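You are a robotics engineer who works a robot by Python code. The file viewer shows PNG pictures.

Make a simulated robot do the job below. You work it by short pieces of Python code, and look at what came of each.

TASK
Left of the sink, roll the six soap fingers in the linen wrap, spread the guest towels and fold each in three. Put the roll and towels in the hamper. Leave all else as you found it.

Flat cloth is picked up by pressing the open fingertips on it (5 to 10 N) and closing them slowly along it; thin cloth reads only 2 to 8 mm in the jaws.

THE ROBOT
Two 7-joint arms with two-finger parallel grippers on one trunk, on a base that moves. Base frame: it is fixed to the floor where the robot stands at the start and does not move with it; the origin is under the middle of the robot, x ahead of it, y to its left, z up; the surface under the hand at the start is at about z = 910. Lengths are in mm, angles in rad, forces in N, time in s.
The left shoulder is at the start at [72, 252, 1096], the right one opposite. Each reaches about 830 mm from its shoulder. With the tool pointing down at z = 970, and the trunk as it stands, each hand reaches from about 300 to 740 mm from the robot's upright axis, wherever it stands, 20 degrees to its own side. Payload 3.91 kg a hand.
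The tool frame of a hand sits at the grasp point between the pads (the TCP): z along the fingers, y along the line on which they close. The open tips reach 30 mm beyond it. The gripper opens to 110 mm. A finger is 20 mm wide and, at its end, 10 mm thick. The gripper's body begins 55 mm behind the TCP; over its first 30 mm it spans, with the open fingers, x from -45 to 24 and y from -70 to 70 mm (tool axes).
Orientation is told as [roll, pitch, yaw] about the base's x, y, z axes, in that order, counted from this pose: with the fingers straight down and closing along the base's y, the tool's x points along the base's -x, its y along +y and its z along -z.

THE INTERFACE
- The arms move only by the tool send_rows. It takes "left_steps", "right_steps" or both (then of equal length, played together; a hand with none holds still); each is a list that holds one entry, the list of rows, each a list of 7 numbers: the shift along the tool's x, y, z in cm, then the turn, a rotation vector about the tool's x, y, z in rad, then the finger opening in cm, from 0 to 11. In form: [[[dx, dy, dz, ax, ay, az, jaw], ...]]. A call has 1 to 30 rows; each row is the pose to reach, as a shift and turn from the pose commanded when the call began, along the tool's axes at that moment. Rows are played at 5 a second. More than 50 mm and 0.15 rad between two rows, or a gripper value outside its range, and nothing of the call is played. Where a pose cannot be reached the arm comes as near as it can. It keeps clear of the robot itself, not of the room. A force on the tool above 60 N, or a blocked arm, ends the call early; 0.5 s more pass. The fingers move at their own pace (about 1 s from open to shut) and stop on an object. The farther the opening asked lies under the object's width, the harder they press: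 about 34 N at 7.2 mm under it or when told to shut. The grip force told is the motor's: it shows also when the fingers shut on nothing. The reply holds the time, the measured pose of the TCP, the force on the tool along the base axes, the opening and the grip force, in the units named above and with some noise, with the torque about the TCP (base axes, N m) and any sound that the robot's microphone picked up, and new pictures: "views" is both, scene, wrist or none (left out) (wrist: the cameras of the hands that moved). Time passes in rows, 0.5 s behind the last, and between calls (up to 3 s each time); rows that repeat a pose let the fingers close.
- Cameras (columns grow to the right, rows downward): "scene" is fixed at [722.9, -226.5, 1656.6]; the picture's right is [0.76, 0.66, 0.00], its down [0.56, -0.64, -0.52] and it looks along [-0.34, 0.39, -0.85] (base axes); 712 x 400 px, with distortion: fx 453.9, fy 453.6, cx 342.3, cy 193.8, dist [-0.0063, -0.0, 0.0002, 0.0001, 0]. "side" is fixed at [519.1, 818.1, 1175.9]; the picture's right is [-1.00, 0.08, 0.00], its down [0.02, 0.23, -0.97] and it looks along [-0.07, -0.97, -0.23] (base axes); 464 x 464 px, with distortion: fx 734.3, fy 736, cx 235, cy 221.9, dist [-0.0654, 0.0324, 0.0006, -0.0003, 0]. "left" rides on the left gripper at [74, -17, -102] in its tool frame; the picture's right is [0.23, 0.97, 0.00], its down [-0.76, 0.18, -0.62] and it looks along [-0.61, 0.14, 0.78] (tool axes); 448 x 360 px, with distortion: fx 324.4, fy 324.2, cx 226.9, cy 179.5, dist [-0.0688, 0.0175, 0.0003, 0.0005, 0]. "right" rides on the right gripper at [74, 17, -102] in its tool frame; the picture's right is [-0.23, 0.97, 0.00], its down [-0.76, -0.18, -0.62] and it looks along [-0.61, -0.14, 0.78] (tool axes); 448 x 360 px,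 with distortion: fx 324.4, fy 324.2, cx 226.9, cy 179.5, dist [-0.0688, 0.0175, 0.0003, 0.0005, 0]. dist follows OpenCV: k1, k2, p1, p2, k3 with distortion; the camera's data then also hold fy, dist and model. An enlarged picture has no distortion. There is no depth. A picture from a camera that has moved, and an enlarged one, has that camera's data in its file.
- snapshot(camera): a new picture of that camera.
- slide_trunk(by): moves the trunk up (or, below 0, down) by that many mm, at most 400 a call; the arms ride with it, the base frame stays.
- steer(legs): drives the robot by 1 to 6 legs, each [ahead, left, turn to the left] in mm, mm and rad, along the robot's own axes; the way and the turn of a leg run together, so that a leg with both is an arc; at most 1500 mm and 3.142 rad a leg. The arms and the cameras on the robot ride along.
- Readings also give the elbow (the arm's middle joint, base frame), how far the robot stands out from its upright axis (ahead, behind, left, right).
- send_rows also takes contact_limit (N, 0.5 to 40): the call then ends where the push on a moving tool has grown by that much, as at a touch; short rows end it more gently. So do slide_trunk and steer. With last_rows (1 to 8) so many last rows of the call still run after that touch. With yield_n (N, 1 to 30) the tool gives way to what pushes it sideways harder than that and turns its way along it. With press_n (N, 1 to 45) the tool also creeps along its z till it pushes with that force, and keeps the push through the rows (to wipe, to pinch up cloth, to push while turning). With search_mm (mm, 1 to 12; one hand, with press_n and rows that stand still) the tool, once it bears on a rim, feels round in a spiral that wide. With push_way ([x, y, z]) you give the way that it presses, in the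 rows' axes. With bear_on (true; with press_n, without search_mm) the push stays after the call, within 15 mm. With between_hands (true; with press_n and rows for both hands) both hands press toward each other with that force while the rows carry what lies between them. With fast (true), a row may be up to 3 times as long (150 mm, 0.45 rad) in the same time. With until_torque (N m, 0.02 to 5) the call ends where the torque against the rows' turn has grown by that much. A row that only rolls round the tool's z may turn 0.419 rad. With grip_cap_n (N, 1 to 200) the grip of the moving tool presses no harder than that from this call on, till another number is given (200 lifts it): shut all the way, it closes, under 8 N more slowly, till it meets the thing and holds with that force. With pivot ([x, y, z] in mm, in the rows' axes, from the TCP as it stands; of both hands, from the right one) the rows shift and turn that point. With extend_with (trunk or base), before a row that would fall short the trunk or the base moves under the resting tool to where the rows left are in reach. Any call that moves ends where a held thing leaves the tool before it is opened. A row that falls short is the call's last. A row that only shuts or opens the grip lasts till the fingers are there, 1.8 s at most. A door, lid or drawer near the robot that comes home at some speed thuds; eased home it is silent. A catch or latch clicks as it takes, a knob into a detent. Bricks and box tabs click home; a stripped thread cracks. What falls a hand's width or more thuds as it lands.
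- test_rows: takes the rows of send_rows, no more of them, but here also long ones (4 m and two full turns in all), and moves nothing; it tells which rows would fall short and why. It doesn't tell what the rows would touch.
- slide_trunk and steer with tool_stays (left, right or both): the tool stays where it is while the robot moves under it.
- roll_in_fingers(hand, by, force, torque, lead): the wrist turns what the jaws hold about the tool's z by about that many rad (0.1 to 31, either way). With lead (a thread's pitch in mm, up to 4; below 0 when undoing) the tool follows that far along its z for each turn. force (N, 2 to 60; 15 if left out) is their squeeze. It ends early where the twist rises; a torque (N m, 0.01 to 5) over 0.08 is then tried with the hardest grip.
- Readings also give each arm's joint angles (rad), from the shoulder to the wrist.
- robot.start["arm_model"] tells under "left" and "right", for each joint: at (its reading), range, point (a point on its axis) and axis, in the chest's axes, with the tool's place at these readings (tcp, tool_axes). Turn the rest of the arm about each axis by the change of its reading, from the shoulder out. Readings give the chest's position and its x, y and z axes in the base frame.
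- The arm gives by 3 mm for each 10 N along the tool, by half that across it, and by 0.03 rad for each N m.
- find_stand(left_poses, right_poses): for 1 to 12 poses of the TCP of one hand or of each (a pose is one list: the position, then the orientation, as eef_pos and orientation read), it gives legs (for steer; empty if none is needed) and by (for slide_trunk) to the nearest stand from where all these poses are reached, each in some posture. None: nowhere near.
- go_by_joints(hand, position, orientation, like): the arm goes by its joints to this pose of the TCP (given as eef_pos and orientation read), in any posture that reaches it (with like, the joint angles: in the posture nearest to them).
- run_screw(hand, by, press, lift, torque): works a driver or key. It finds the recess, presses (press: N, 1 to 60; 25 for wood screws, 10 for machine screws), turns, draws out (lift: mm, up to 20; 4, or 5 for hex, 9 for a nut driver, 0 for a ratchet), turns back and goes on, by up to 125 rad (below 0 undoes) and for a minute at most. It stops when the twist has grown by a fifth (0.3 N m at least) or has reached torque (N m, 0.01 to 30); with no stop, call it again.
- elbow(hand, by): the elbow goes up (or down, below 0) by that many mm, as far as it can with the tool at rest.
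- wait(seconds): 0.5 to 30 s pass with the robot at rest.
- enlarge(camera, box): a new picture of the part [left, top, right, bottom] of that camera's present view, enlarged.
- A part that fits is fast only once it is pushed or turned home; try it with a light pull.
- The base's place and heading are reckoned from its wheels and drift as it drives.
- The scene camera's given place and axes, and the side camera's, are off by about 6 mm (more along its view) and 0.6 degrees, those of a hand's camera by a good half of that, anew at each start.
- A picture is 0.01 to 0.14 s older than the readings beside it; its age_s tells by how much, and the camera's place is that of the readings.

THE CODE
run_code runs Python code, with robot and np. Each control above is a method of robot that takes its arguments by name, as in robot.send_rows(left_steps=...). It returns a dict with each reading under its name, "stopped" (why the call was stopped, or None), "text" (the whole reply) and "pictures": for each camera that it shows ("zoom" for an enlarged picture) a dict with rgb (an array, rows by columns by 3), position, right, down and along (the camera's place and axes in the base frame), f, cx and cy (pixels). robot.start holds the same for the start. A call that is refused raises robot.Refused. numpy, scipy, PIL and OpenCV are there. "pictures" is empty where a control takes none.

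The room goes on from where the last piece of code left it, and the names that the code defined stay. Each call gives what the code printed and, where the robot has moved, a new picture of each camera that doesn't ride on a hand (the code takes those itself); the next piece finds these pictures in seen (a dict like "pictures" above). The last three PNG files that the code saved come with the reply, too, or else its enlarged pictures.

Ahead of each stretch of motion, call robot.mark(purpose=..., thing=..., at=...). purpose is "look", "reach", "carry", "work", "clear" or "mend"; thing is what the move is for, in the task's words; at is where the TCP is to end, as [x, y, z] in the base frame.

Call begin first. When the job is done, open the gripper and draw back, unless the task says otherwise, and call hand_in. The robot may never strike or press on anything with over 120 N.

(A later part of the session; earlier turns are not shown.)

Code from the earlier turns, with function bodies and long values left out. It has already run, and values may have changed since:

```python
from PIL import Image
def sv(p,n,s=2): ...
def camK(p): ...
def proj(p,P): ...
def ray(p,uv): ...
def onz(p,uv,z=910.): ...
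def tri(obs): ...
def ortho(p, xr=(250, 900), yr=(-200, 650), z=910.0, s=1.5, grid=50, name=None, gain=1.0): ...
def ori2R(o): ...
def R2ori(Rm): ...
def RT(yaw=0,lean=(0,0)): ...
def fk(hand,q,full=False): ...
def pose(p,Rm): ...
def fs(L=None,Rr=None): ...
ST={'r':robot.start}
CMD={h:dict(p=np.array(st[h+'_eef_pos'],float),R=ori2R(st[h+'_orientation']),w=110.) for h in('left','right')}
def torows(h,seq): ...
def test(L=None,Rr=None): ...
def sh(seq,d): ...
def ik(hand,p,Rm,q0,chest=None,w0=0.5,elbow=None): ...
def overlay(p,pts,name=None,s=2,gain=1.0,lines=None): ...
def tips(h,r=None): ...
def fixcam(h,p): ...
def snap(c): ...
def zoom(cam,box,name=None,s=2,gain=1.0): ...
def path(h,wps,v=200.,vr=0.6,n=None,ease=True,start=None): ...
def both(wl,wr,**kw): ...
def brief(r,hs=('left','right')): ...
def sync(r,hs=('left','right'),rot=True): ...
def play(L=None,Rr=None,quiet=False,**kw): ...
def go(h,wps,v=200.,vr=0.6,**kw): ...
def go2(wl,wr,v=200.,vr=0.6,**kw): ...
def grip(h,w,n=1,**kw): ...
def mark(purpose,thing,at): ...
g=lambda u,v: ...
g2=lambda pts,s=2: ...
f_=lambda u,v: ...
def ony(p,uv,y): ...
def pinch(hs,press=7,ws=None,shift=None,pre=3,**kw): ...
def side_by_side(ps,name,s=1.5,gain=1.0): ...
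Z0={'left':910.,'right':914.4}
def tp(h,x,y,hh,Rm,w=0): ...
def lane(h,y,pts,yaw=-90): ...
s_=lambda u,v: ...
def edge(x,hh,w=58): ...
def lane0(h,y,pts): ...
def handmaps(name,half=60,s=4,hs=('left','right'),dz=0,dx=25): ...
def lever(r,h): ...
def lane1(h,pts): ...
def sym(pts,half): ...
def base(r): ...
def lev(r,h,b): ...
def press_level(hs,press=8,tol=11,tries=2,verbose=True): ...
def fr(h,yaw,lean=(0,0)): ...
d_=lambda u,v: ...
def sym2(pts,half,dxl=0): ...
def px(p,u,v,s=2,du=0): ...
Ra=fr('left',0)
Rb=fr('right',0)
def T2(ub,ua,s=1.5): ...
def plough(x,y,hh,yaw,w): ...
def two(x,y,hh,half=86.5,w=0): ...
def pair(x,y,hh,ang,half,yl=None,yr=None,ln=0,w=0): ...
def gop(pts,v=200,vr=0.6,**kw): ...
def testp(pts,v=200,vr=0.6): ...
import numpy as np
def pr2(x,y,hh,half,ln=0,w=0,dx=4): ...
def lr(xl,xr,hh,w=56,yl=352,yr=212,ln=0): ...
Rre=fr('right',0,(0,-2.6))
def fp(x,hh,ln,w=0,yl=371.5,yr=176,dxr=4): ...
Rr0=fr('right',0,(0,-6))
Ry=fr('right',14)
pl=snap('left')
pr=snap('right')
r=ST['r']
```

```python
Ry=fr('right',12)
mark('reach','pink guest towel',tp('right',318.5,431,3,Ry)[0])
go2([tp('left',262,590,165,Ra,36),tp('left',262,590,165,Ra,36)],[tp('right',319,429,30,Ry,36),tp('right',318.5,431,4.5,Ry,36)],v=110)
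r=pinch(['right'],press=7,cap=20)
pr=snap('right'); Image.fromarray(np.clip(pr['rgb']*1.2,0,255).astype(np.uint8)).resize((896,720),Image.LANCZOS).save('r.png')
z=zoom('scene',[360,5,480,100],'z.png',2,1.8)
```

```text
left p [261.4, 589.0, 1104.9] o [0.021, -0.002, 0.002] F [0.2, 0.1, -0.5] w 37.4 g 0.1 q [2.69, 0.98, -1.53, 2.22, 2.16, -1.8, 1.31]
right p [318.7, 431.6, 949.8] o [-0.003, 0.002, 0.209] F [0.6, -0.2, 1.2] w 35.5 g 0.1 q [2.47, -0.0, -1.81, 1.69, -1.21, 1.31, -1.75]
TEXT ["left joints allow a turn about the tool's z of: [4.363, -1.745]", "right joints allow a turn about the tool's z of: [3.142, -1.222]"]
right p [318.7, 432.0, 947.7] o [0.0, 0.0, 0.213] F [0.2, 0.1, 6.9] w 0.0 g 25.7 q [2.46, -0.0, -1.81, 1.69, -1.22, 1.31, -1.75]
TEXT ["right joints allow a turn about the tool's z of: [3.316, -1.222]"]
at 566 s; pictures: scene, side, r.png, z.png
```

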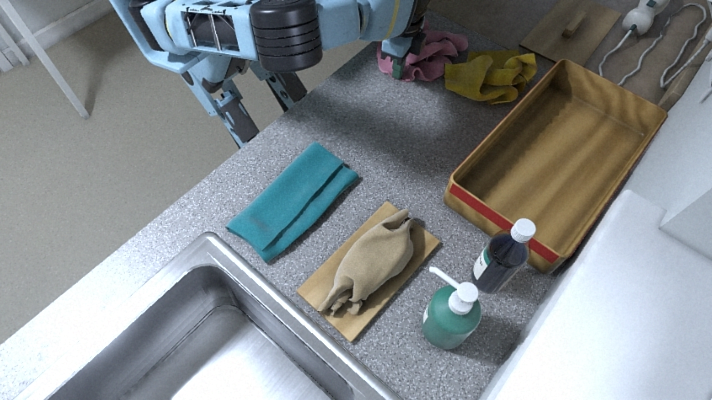

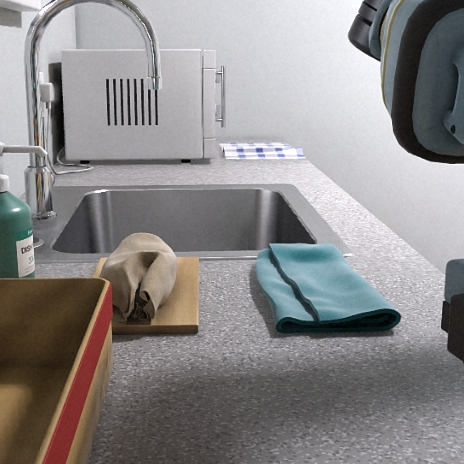

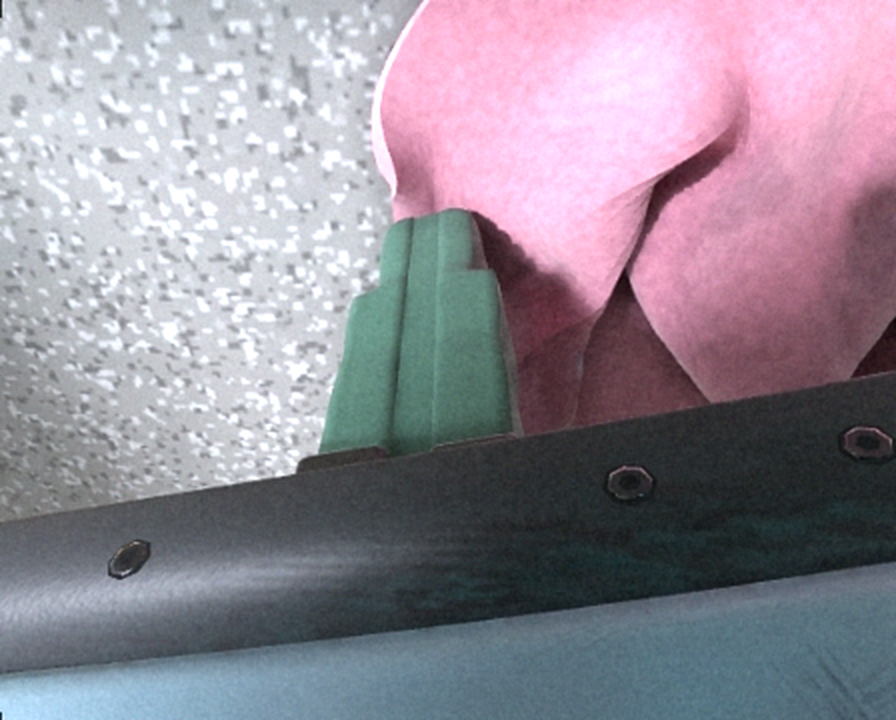

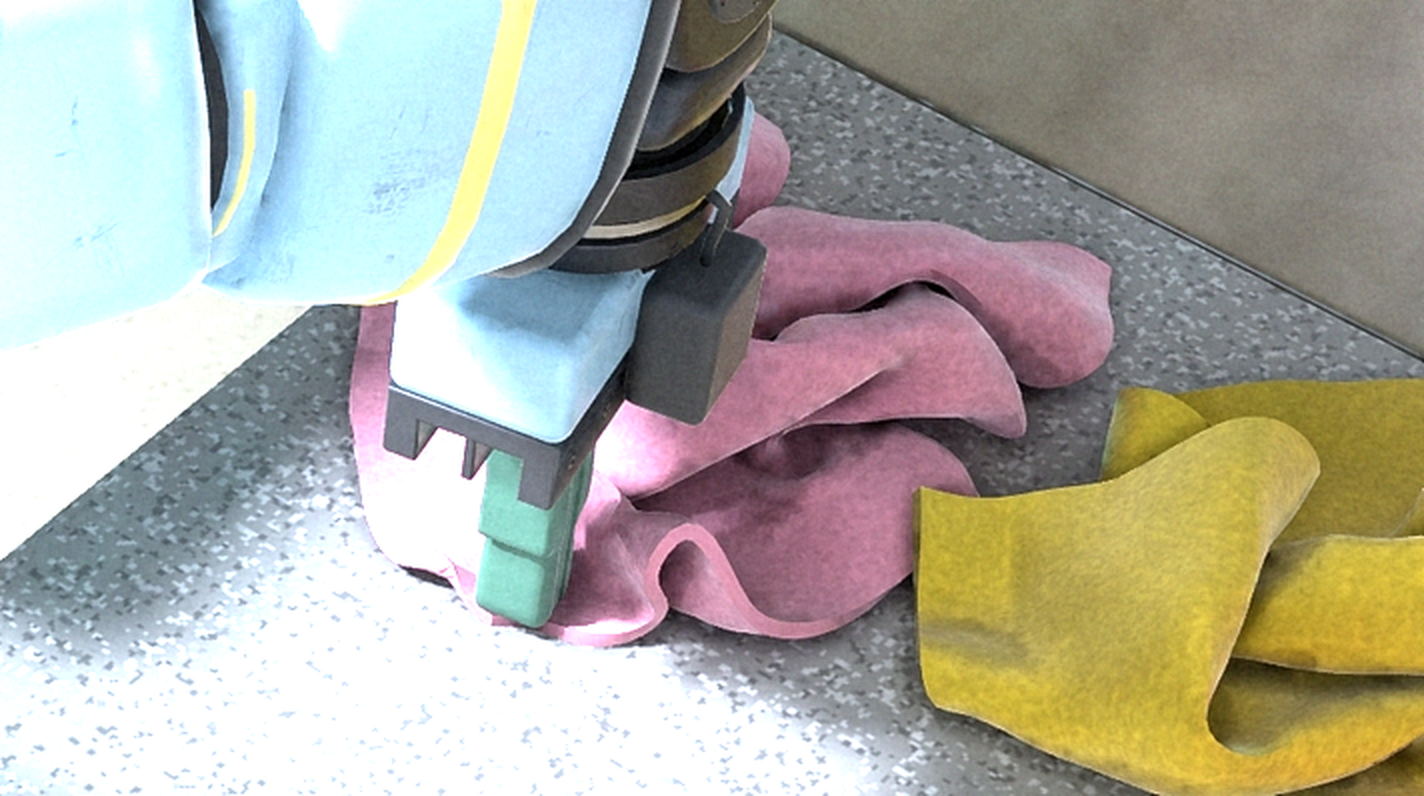

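```python
p0=CMD['right']['p'].copy(); tgt=np.array([345,222,p0[2]])
mark('work','pink guest towel',tgt)
go('right',[(tgt,CMD['right']['R'],0)],v=100,press_n=6)
z=zoom('scene',[290,5,500,165],'z.png',2,1.5)
ortho(z,xr=(170,480),yr=(180,690),z=914,s=2.6,grid=20,name='o.png',gain=1.5)
pl=snap('left');pr=snap('right')
Image.fromarray(np.clip(np.hstack([pl['rgb'],pr['rgb']])*1.25,0,255).astype(np.uint8)).resize((1792,720),Image.LANCZOS).save('r.png')
```

```text
right p [344.9, 222.3, 947.2] o [-0.002, -0.003, 0.213] F [0.1, 1.3, 5.1] w 0.0 g 25.1 q [2.48, 0.62, -1.87, 2.07, -1.33, 1.36, -1.98]
TEXT ["right joints allow a turn about the tool's z of: [5.236, -1.047]"]
at 569 s; pictures: scene, side, z.png, o.png, r.png
```

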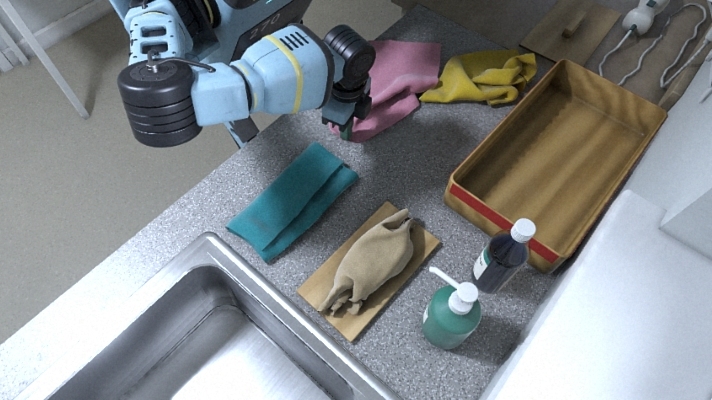

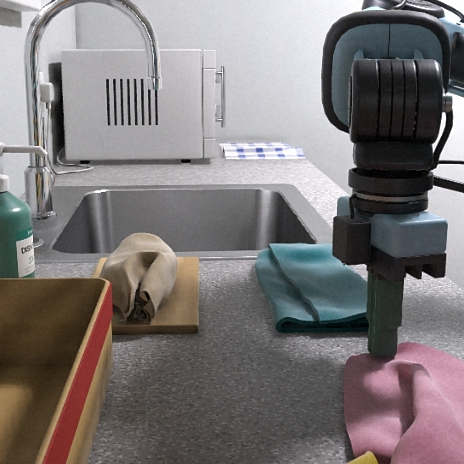

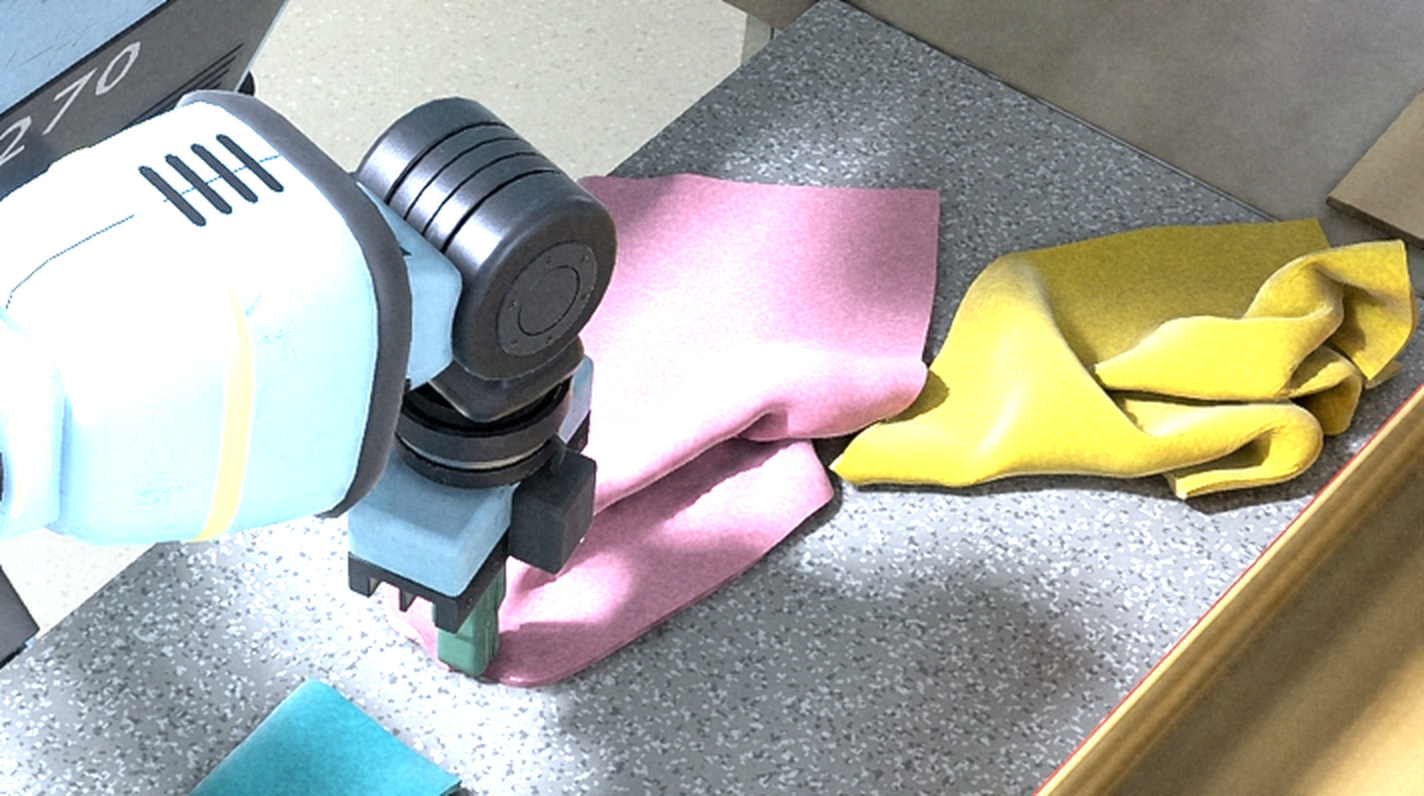

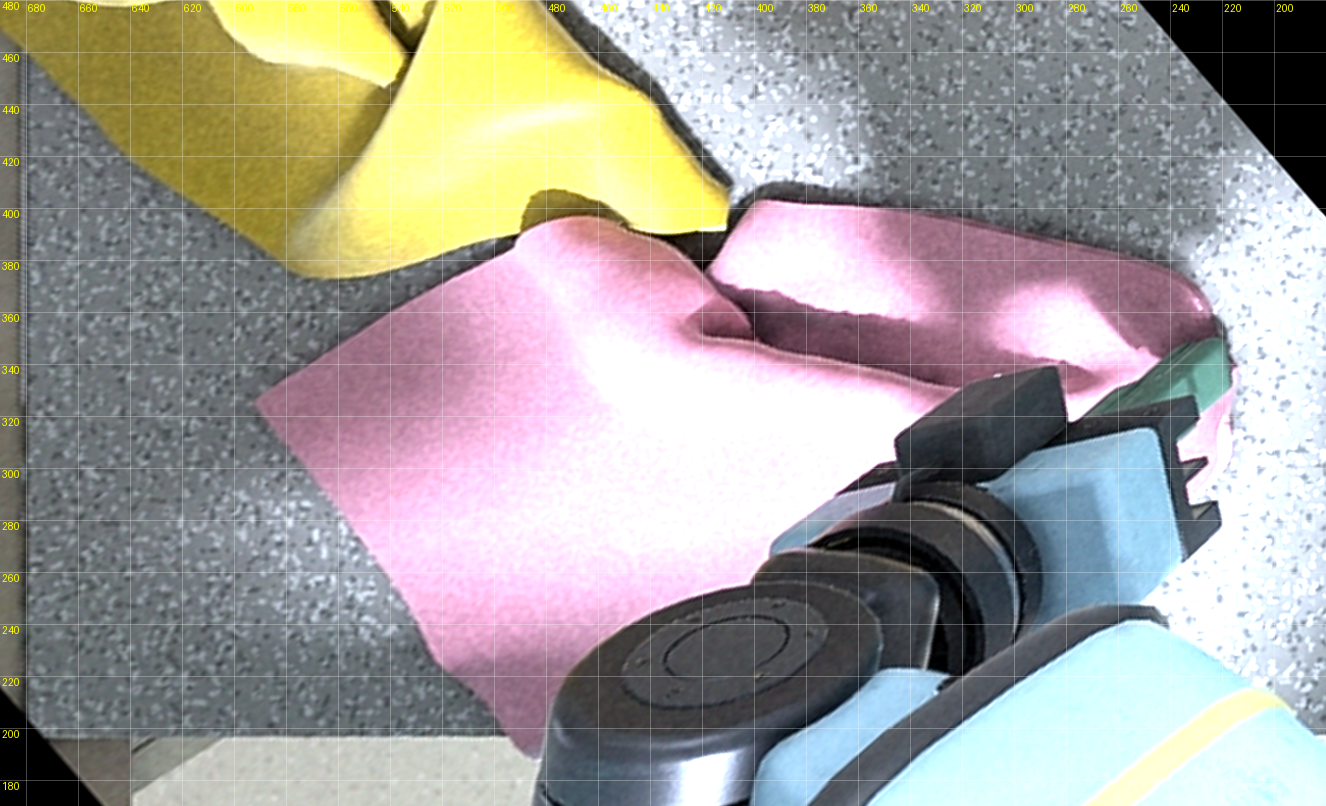

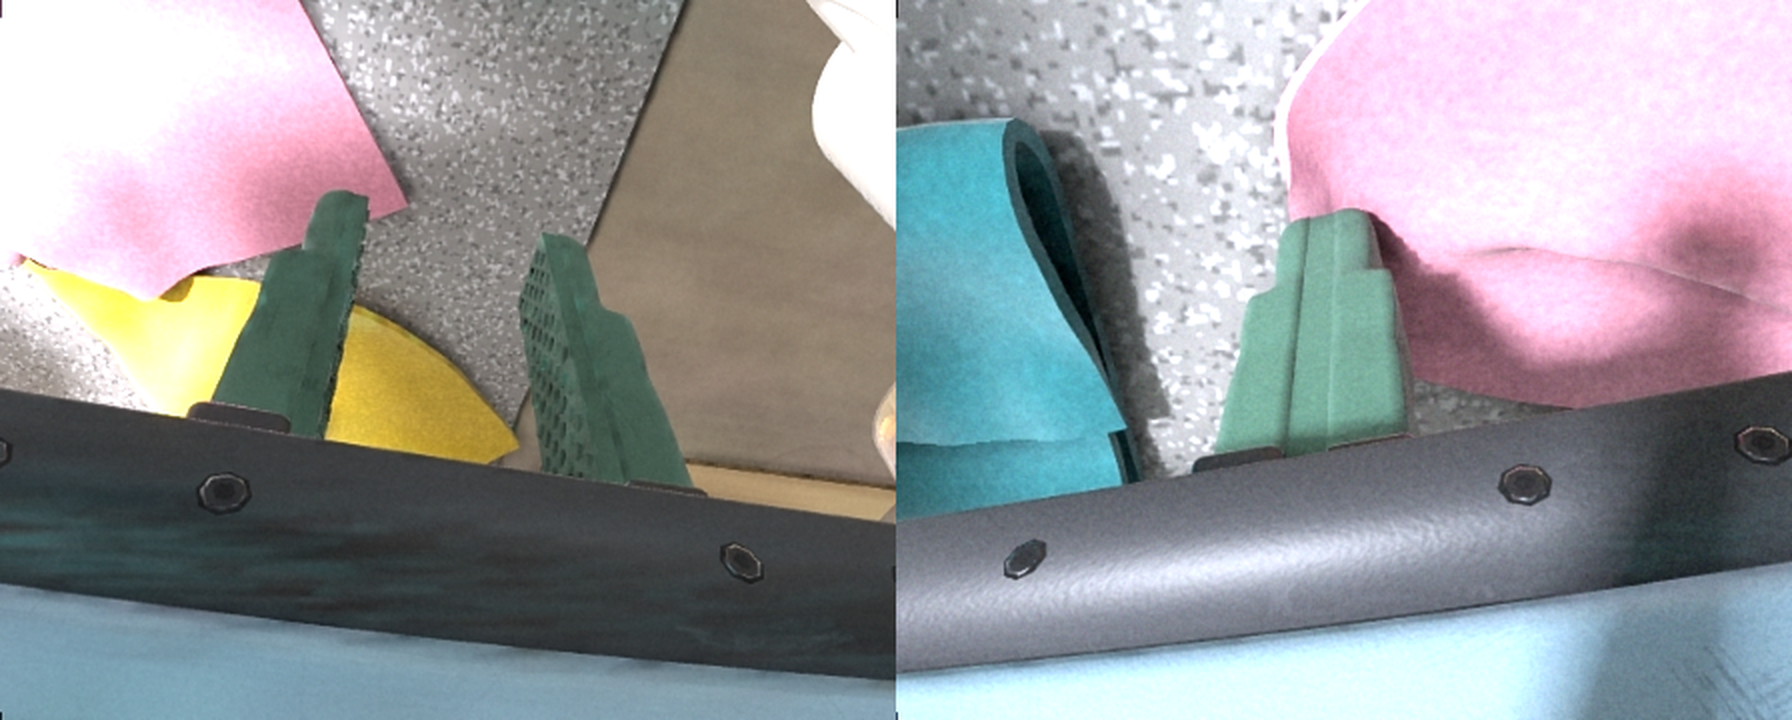

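```python
Rl_=fr('left',-10); Rr_=fr('right',-10)
mark('reach','pink guest towel',tp('left',385,385,60,Rl_)[0])
go2([tp('left',300,520,150,Ra,40),tp('left',365,410,90,Rl_,44),tp('left',378,388,55,Rl_,44)],[tp('right',346,222,22,Ry,0),tp('right',350,224,45,Rb,30),tp('right',352,226,52,Rr_,44)],v=170)
o=handmaps('hm.png',half=70,s=5,dx=0,dz=4)
Image.fromarray(np.clip(np.hstack([o['left']['rgb'],o['right']['rgb']])*1.0,0,255).astype(np.uint8)).resize((1792,720),Image.LANCZOS).save('r.png')
z=zoom('scene',[310,70,450,170],'z.png',2,1.3)
```

```text
left p [378.5, 386.9, 994.9] o [0.021, 0.005, -0.169] F [0.4, 0.0, -0.6] w 43.5 g 0.1 q [2.42, 0.32, -1.68, 1.74, 1.87, -1.53, 1.23]
right p [351.8, 225.2, 993.9] o [-0.001, 0.0, -0.171] F [0.6, -0.3, -0.1] w 42.4 g 0.0 q [2.58, 0.6, -1.86, 2.01, -1.21, 1.41, -1.65]
TEXT ["left joints allow a turn about the tool's z of: [4.189, -2.094]", "right joints allow a turn about the tool's z of: [4.887, -1.396]"]
at 571 s; pictures: scene, side, hm.png, r.png, z.png
```

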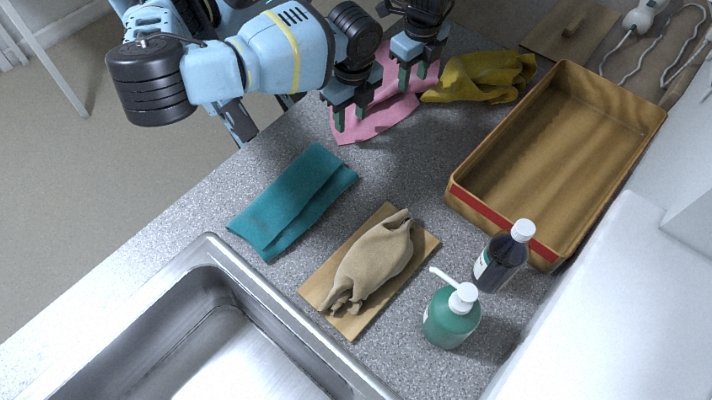

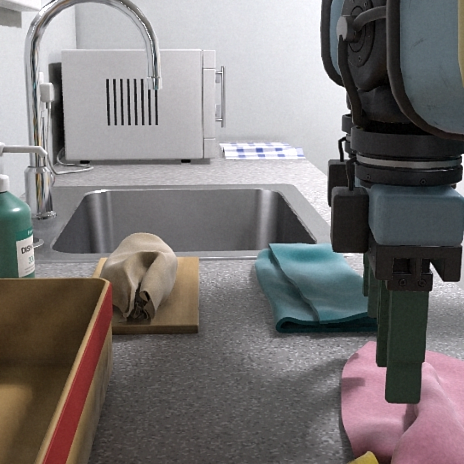

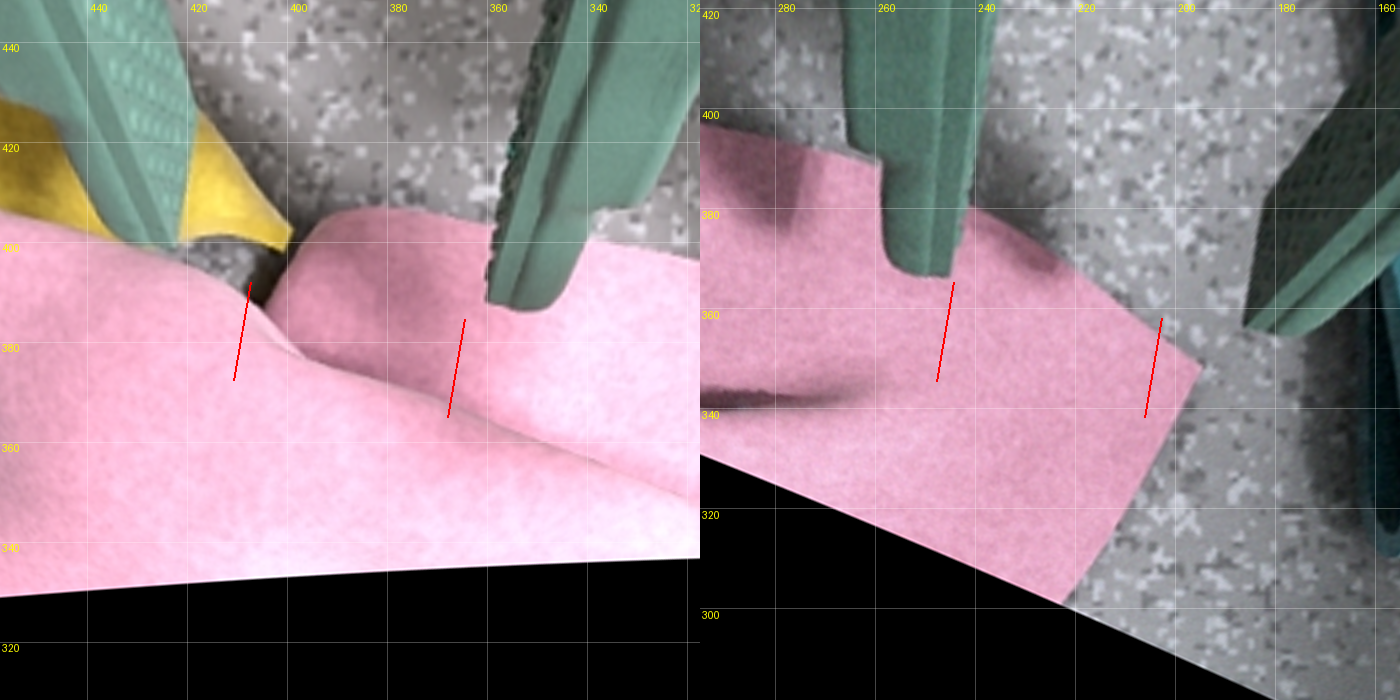

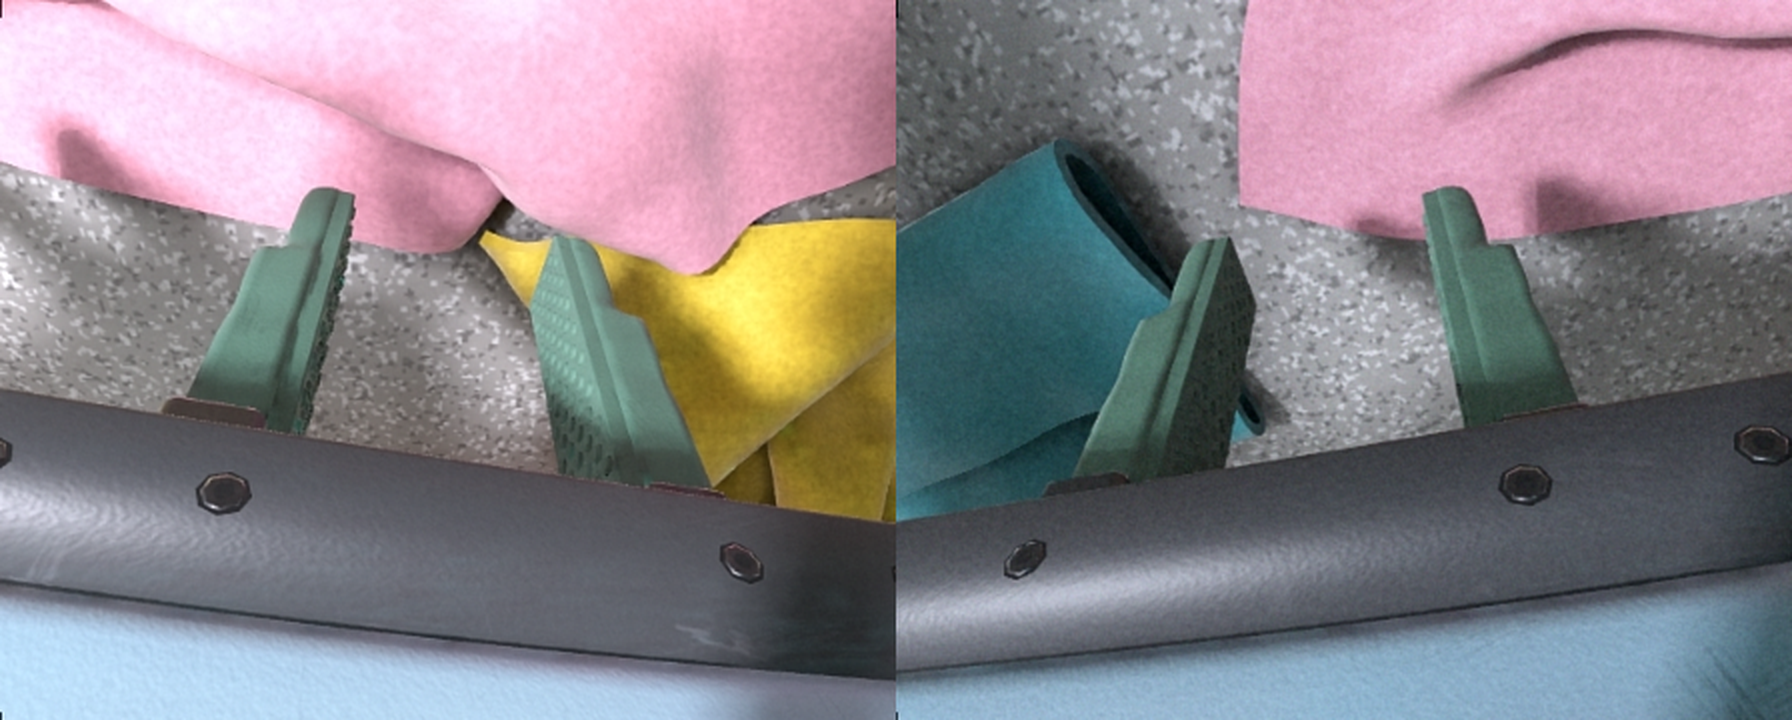

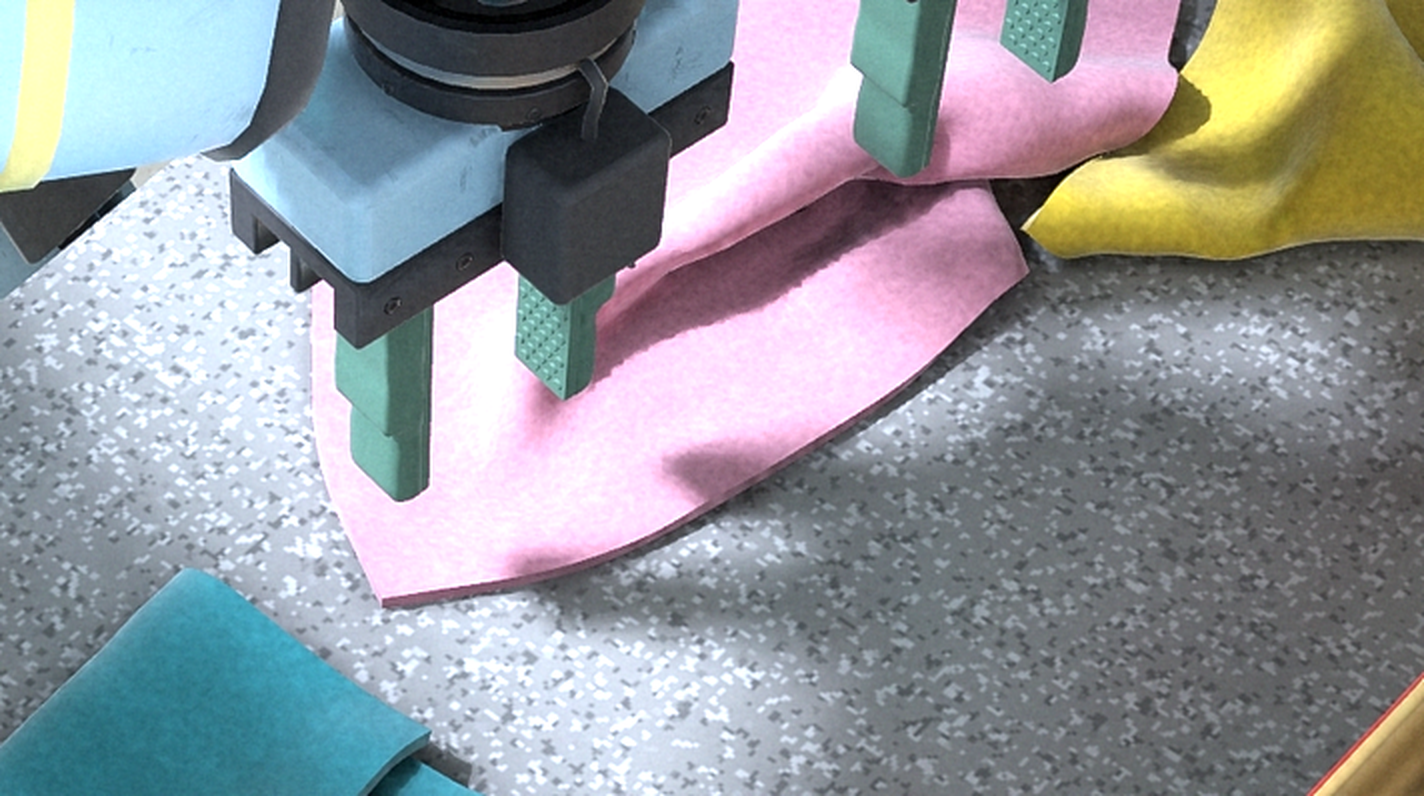

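```python
z=zoom('scene',[395,82,440,122],'z.png',2,1.5)
z2=zoom('left',[170,60,290,150],'l.png',2,1.0)
z3=zoom('side',[320,380,464,464],'s.png',2,1.5)
```

```text
at 571 s; pictures: z.png, l.png, s.png
```

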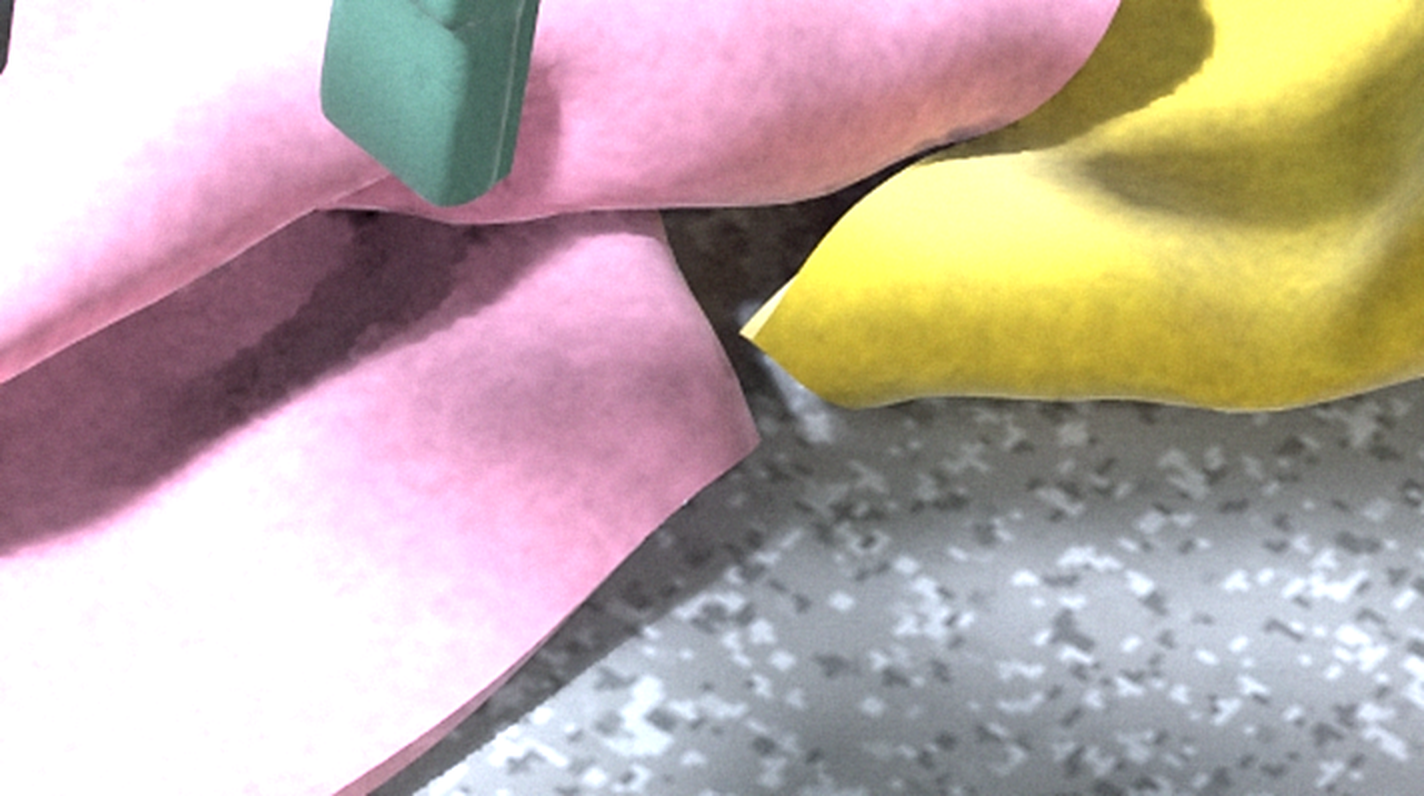

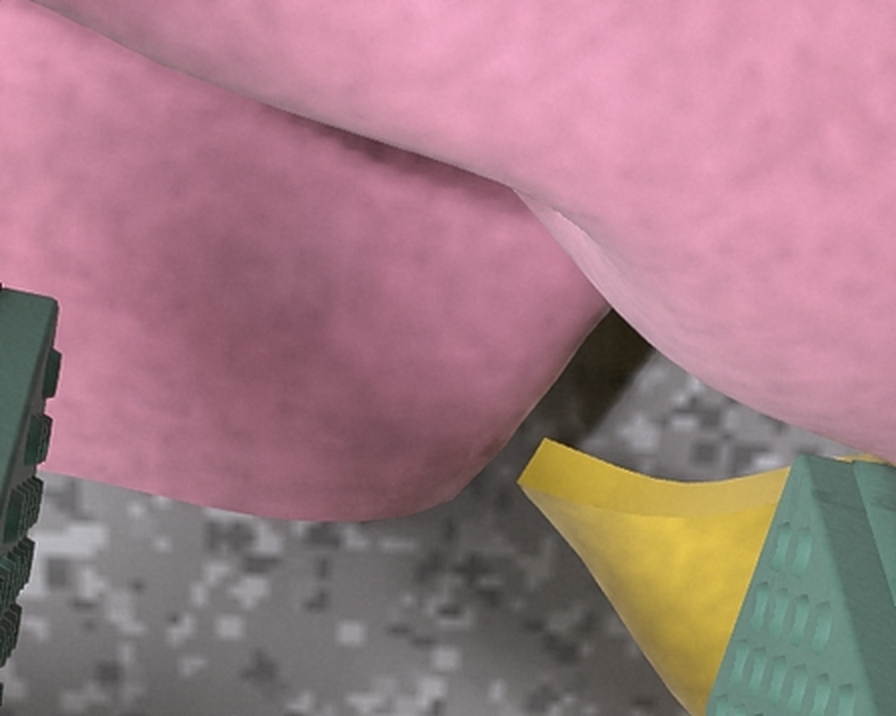

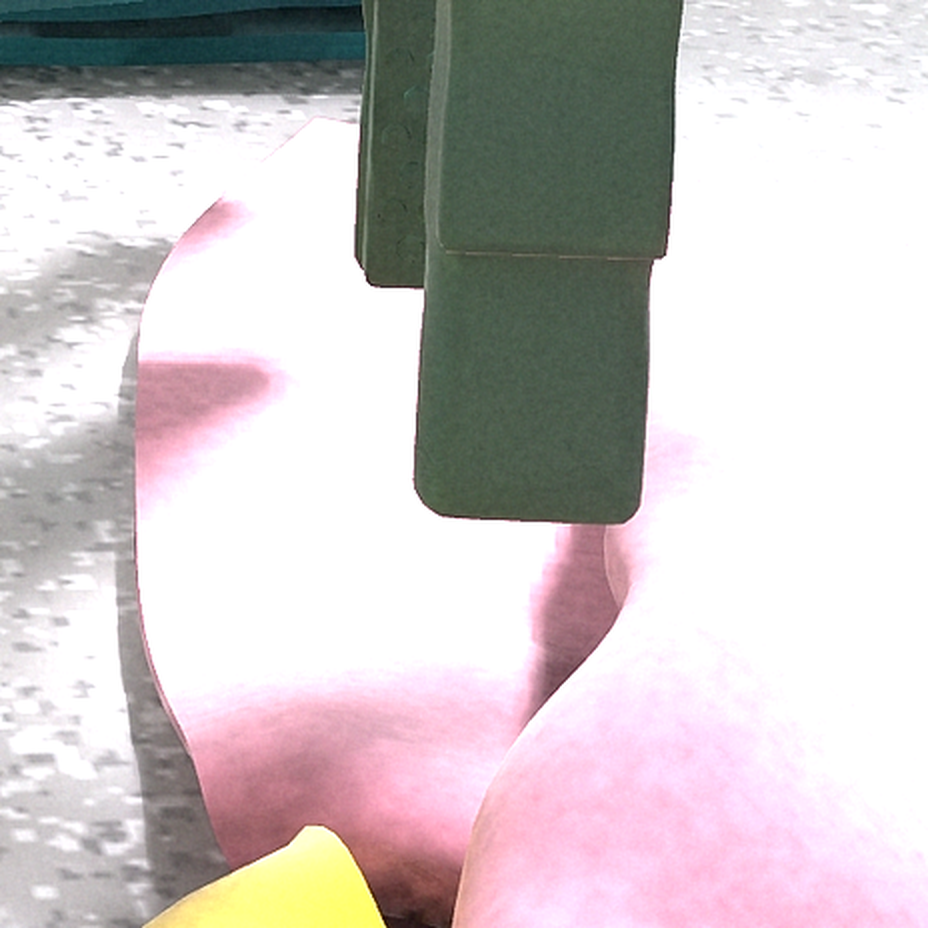

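```python
def frt(h,yaw,tilt=0,ln=0):
    """tilt: + lowers the finger on the -y side of the closing line; ln: lean along the hand's own x"""
    a=np.radians(yaw); u=np.array([-np.sin(a),np.cos(a)]); v=np.array([np.cos(a),np.sin(a)])
    l=-tilt*u+ln*v
    return fr(h,yaw,(l[0],l[1]))
print(np.round(frt('right',0,2.6)-Rre,4).max())
Rlp=frt('left',-8,1.2); Rrp=frt('right',-30,2.6)
PL=[tp('left',391,360,22,Rlp,44),tp('left',391.5,359,6,Rlp,44)]; PR=[tp('right',349,211,20,Rrp,34),tp('right',348.4,209.5,4.5,Rrp,34)]
A_,B_=both(PL,PR,v=90); print(test(A_,B_))
mark('reach','pink guest towel',PL[-1][0])
play(A_,B_)
r=pinch(['left','right'],press=7,cap=20,shift={'left':(0,0,0),'right':(6.5,11.5,0)})
o=handmaps('hm.png',half=70,s=5,dx=0,dz=4)
z=zoom('scene',[310,70,450,170],'z.png',2,1.3)
```

```text
0.0
every row is in reach
left p [391.4, 357.9, 946.9] o [0.04, 0.002, -0.136] F [0.5, 0.0, -0.4] w 43.5 g 0.0 q [2.35, 0.21, -1.75, 1.65, 1.8, -1.47, 1.27]
right p [348.0, 207.4, 946.7] o [0.042, -0.002, -0.524] F [0.7, -0.1, 1.3] w 35.4 g 0.3 q [2.54, 0.67, -1.95, 2.1, -1.33, 1.28, -1.29]
TEXT ["left joints allow a turn about the tool's z of: [4.189, -1.745]", "right joints allow a turn about the tool's z of: [4.538, -1.745]"]
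left p [391.1, 356.5, 944.0] o [0.037, 0.0, -0.138] F [-1.0, -2.8, 5.7] w 4.4 g 21.0 q [2.34, 0.21, -1.75, 1.65, 1.79, -1.46, 1.27]
right p [354.1, 219.6, 946.2] o [0.047, 0.0, -0.52] F [0.5, 1.5, 8.0] w 4.4 g 21.5 q [2.52, 0.63, -1.94, 2.06, -1.32, 1.28, -1.29]
TEXT ["left joints allow a turn about the tool's z of: [4.189, -1.745]", "right joints allow a turn about the tool's z of: [4.538, -1.745]"]
at 575 s; pictures: scene, side, hm.png, z.png
```

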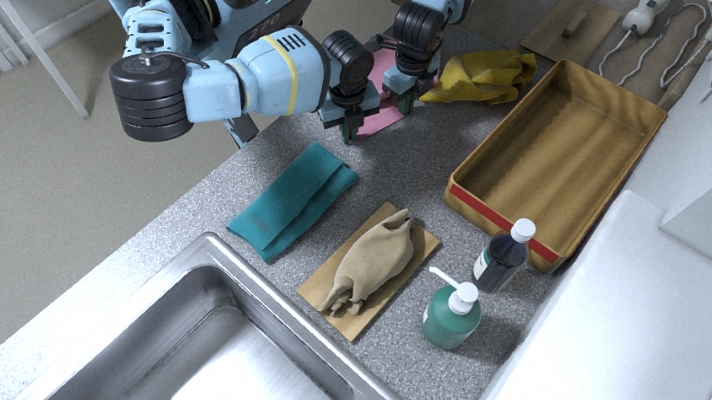

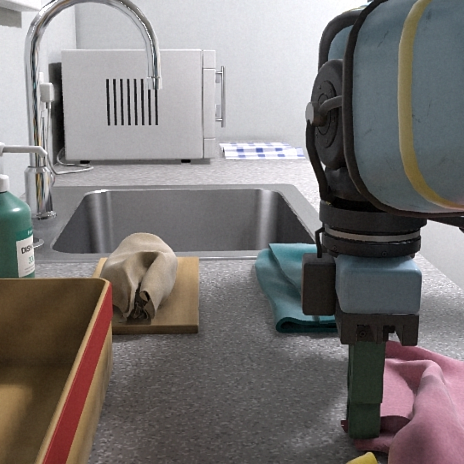

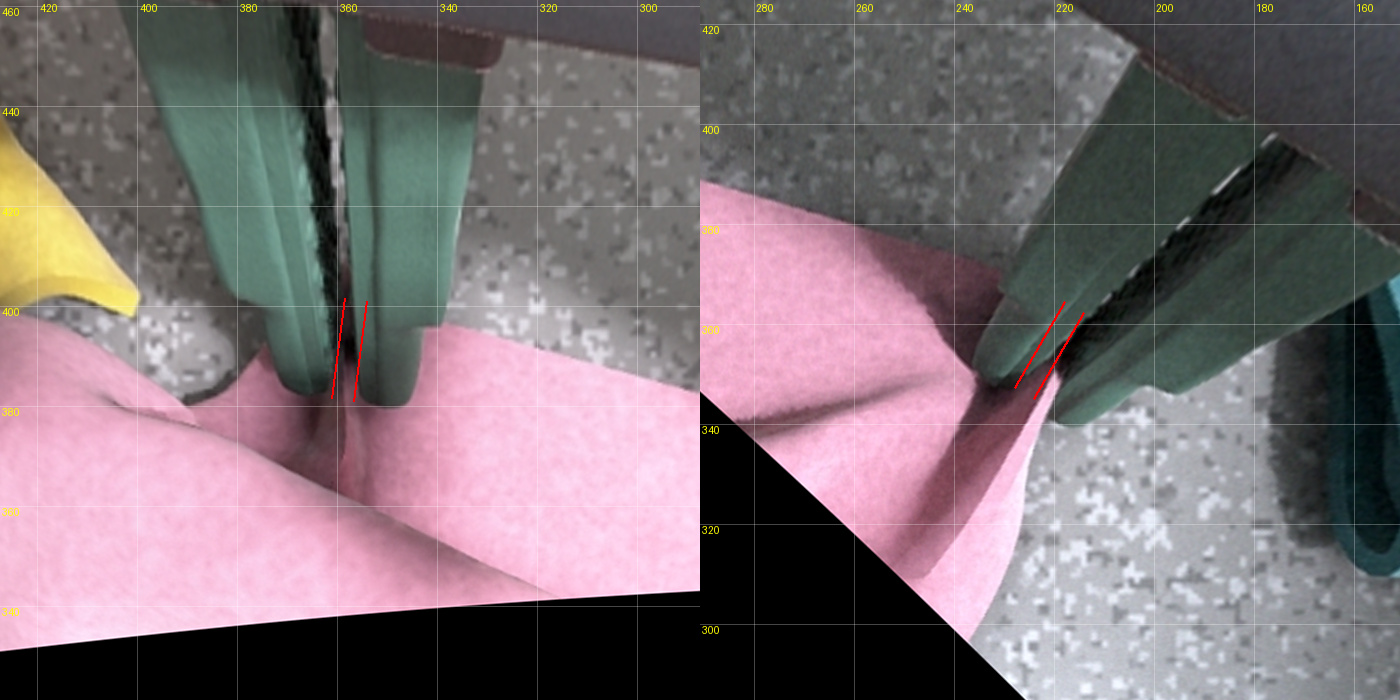

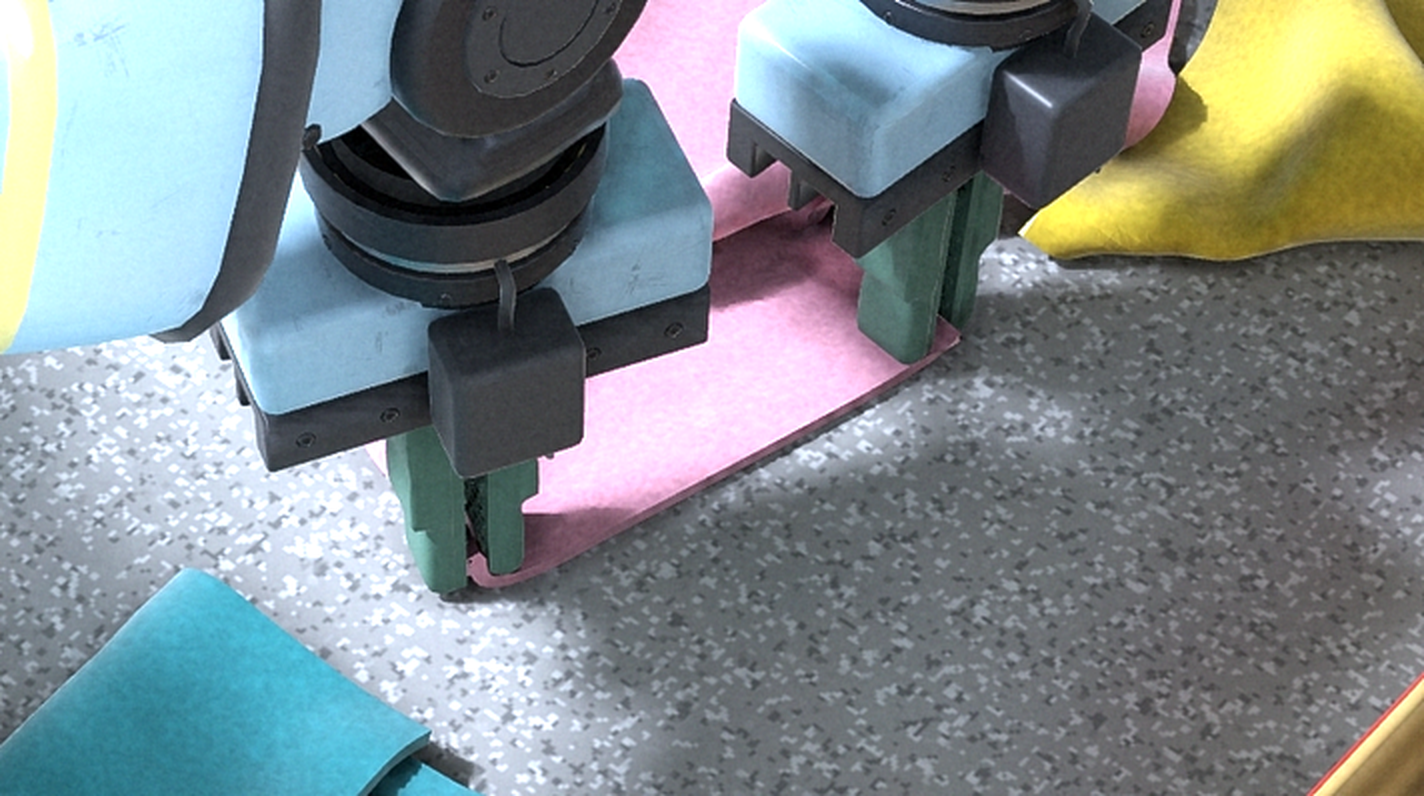

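```python
def hp(x,hh,yl,yr,al=0,ar=0,ln=0,w=0,xr=None,tl=0): return (tp('left',x,yl,hh,frt('left',al,-tl,ln),w),tp('right',(x+6) if xr is None else xr,yr,hh,frt('right',ar,tl,ln),w))
UP=[hp(390,25,356,221,-8,-28,xr=355),hp(362,130,352,213,-5,-14,xr=346,tl=2),hp(310,250,340,199,0,0,xr=312,tl=3),hp(270,335,332,191,0,0,tl=3)]
print(testp(UP,v=170))
for x in (250,270,300):
    for hh in (300,335):
        a,b=hp(x,hh,332,191,tl=3); print(x,hh,test([a],[b])[:150])
```

```text
(12, "left hand would fall short: row 8, 9, 10, 11, 12 (row 8: the arm would meet the robot's body; short by 22.0 mm and 0.017 rad; the last pose is in reach with the trunk moved by 150.0 mm; with extend_with the robot looks for a place from which the rows are in reach)")
250 300 left hand would fall short: row 1 (row 1: the arm would meet the robot's body; short by 125.0 mm and 0.07 rad; the last pose is in reach with the trun
250 335 left hand would fall short: row 1 (row 1: the arm would meet the robot's body; short by 154.0 mm and 0.052 rad; the last pose is in reach with the tru
270 300 left hand would fall short: row 1 (row 1: the arm would meet the robot's body; short by 113.0 mm and 0.07 rad; the last pose is in reach with the trun
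270 335 left hand would fall short: row 1 (row 1: the arm would meet the robot's body; short by 142.0 mm and 0.052 rad; the last pose is in reach with the tru
300 300 left hand would fall short: row 1 (row 1: the arm would meet the robot's body; short by 94.0 mm and 0.052 rad; the last pose is in reach with the trun
300 335 left hand would fall short: row 1 (row 1: the arm would meet the robot's body; short by 120.0 mm and 0.07 rad; the last pose is in reach with the trun
at 575 s; pictures: scene, side
```

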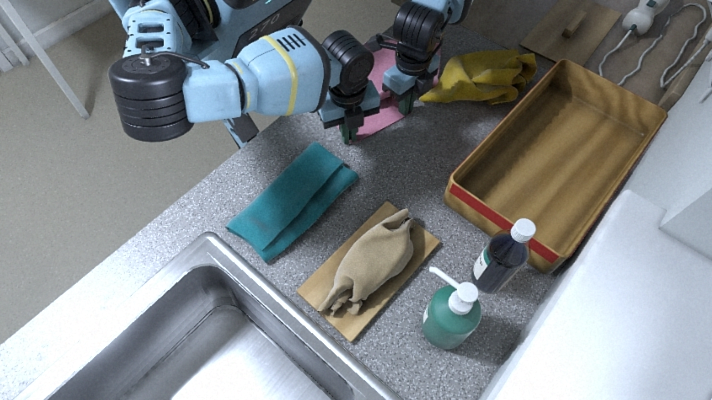

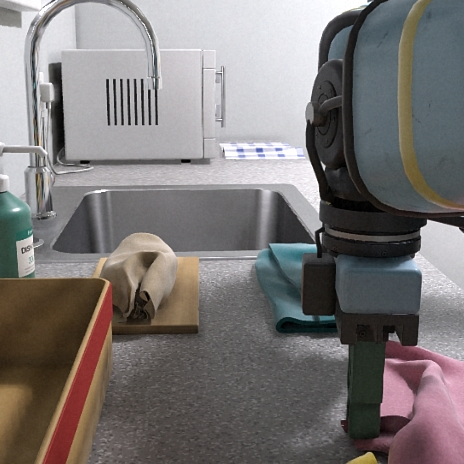

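```python
for ln in (20,30,40):
  for x in (260,290):
    U=[hp(390,25,356,221,-8,-28,xr=355),hp(372,130,352,213,-5,-14,xr=356,tl=2,ln=ln*.3),hp(335,250,340,199,0,0,xr=337,tl=3,ln=ln*.7),hp(x,335,332,191,0,0,tl=3,ln=ln)]
    print(ln,x,testp(U,v=170)[1][:160])
```

```text
20 260 left hand would fall short: row 9, 10, 11, 12 (row 9: the arm would meet the robot's body; short by 18.0 mm and 0.017 rad; the last pose is in reach with the tr
20 290 left hand would fall short: row 9, 10, 11, 12 (row 9: the arm would meet the robot's body; short by 5.0 mm and 0.0 rad; another posture of the arm reaches the l
30 260 left hand would fall short: row 9, 10, 11, 12 (row 9: the arm would meet the robot's body; short by 9.0 mm and 0.017 rad; the last pose is in reach with the tru
30 290 left hand would fall short: row 10, 11, 12 (row 10: the arm would meet the robot's body; short by 27.0 mm and 0.052 rad; the last pose is in reach with the trun
40 260 left hand would fall short: row 10, 11, 12 (row 10: the arm would meet the robot's body; short by 3.0 mm and 0.0 rad; the last pose is in reach with the trunk m
40 290 left hand would fall short: row 10, 11 (row 10: joint 5, 6 at its end (1 is at the shoulder); short by 35.0 mm and 0.087 rad; the last pose is in reach with the
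at 575 s; pictures: scene, side
```

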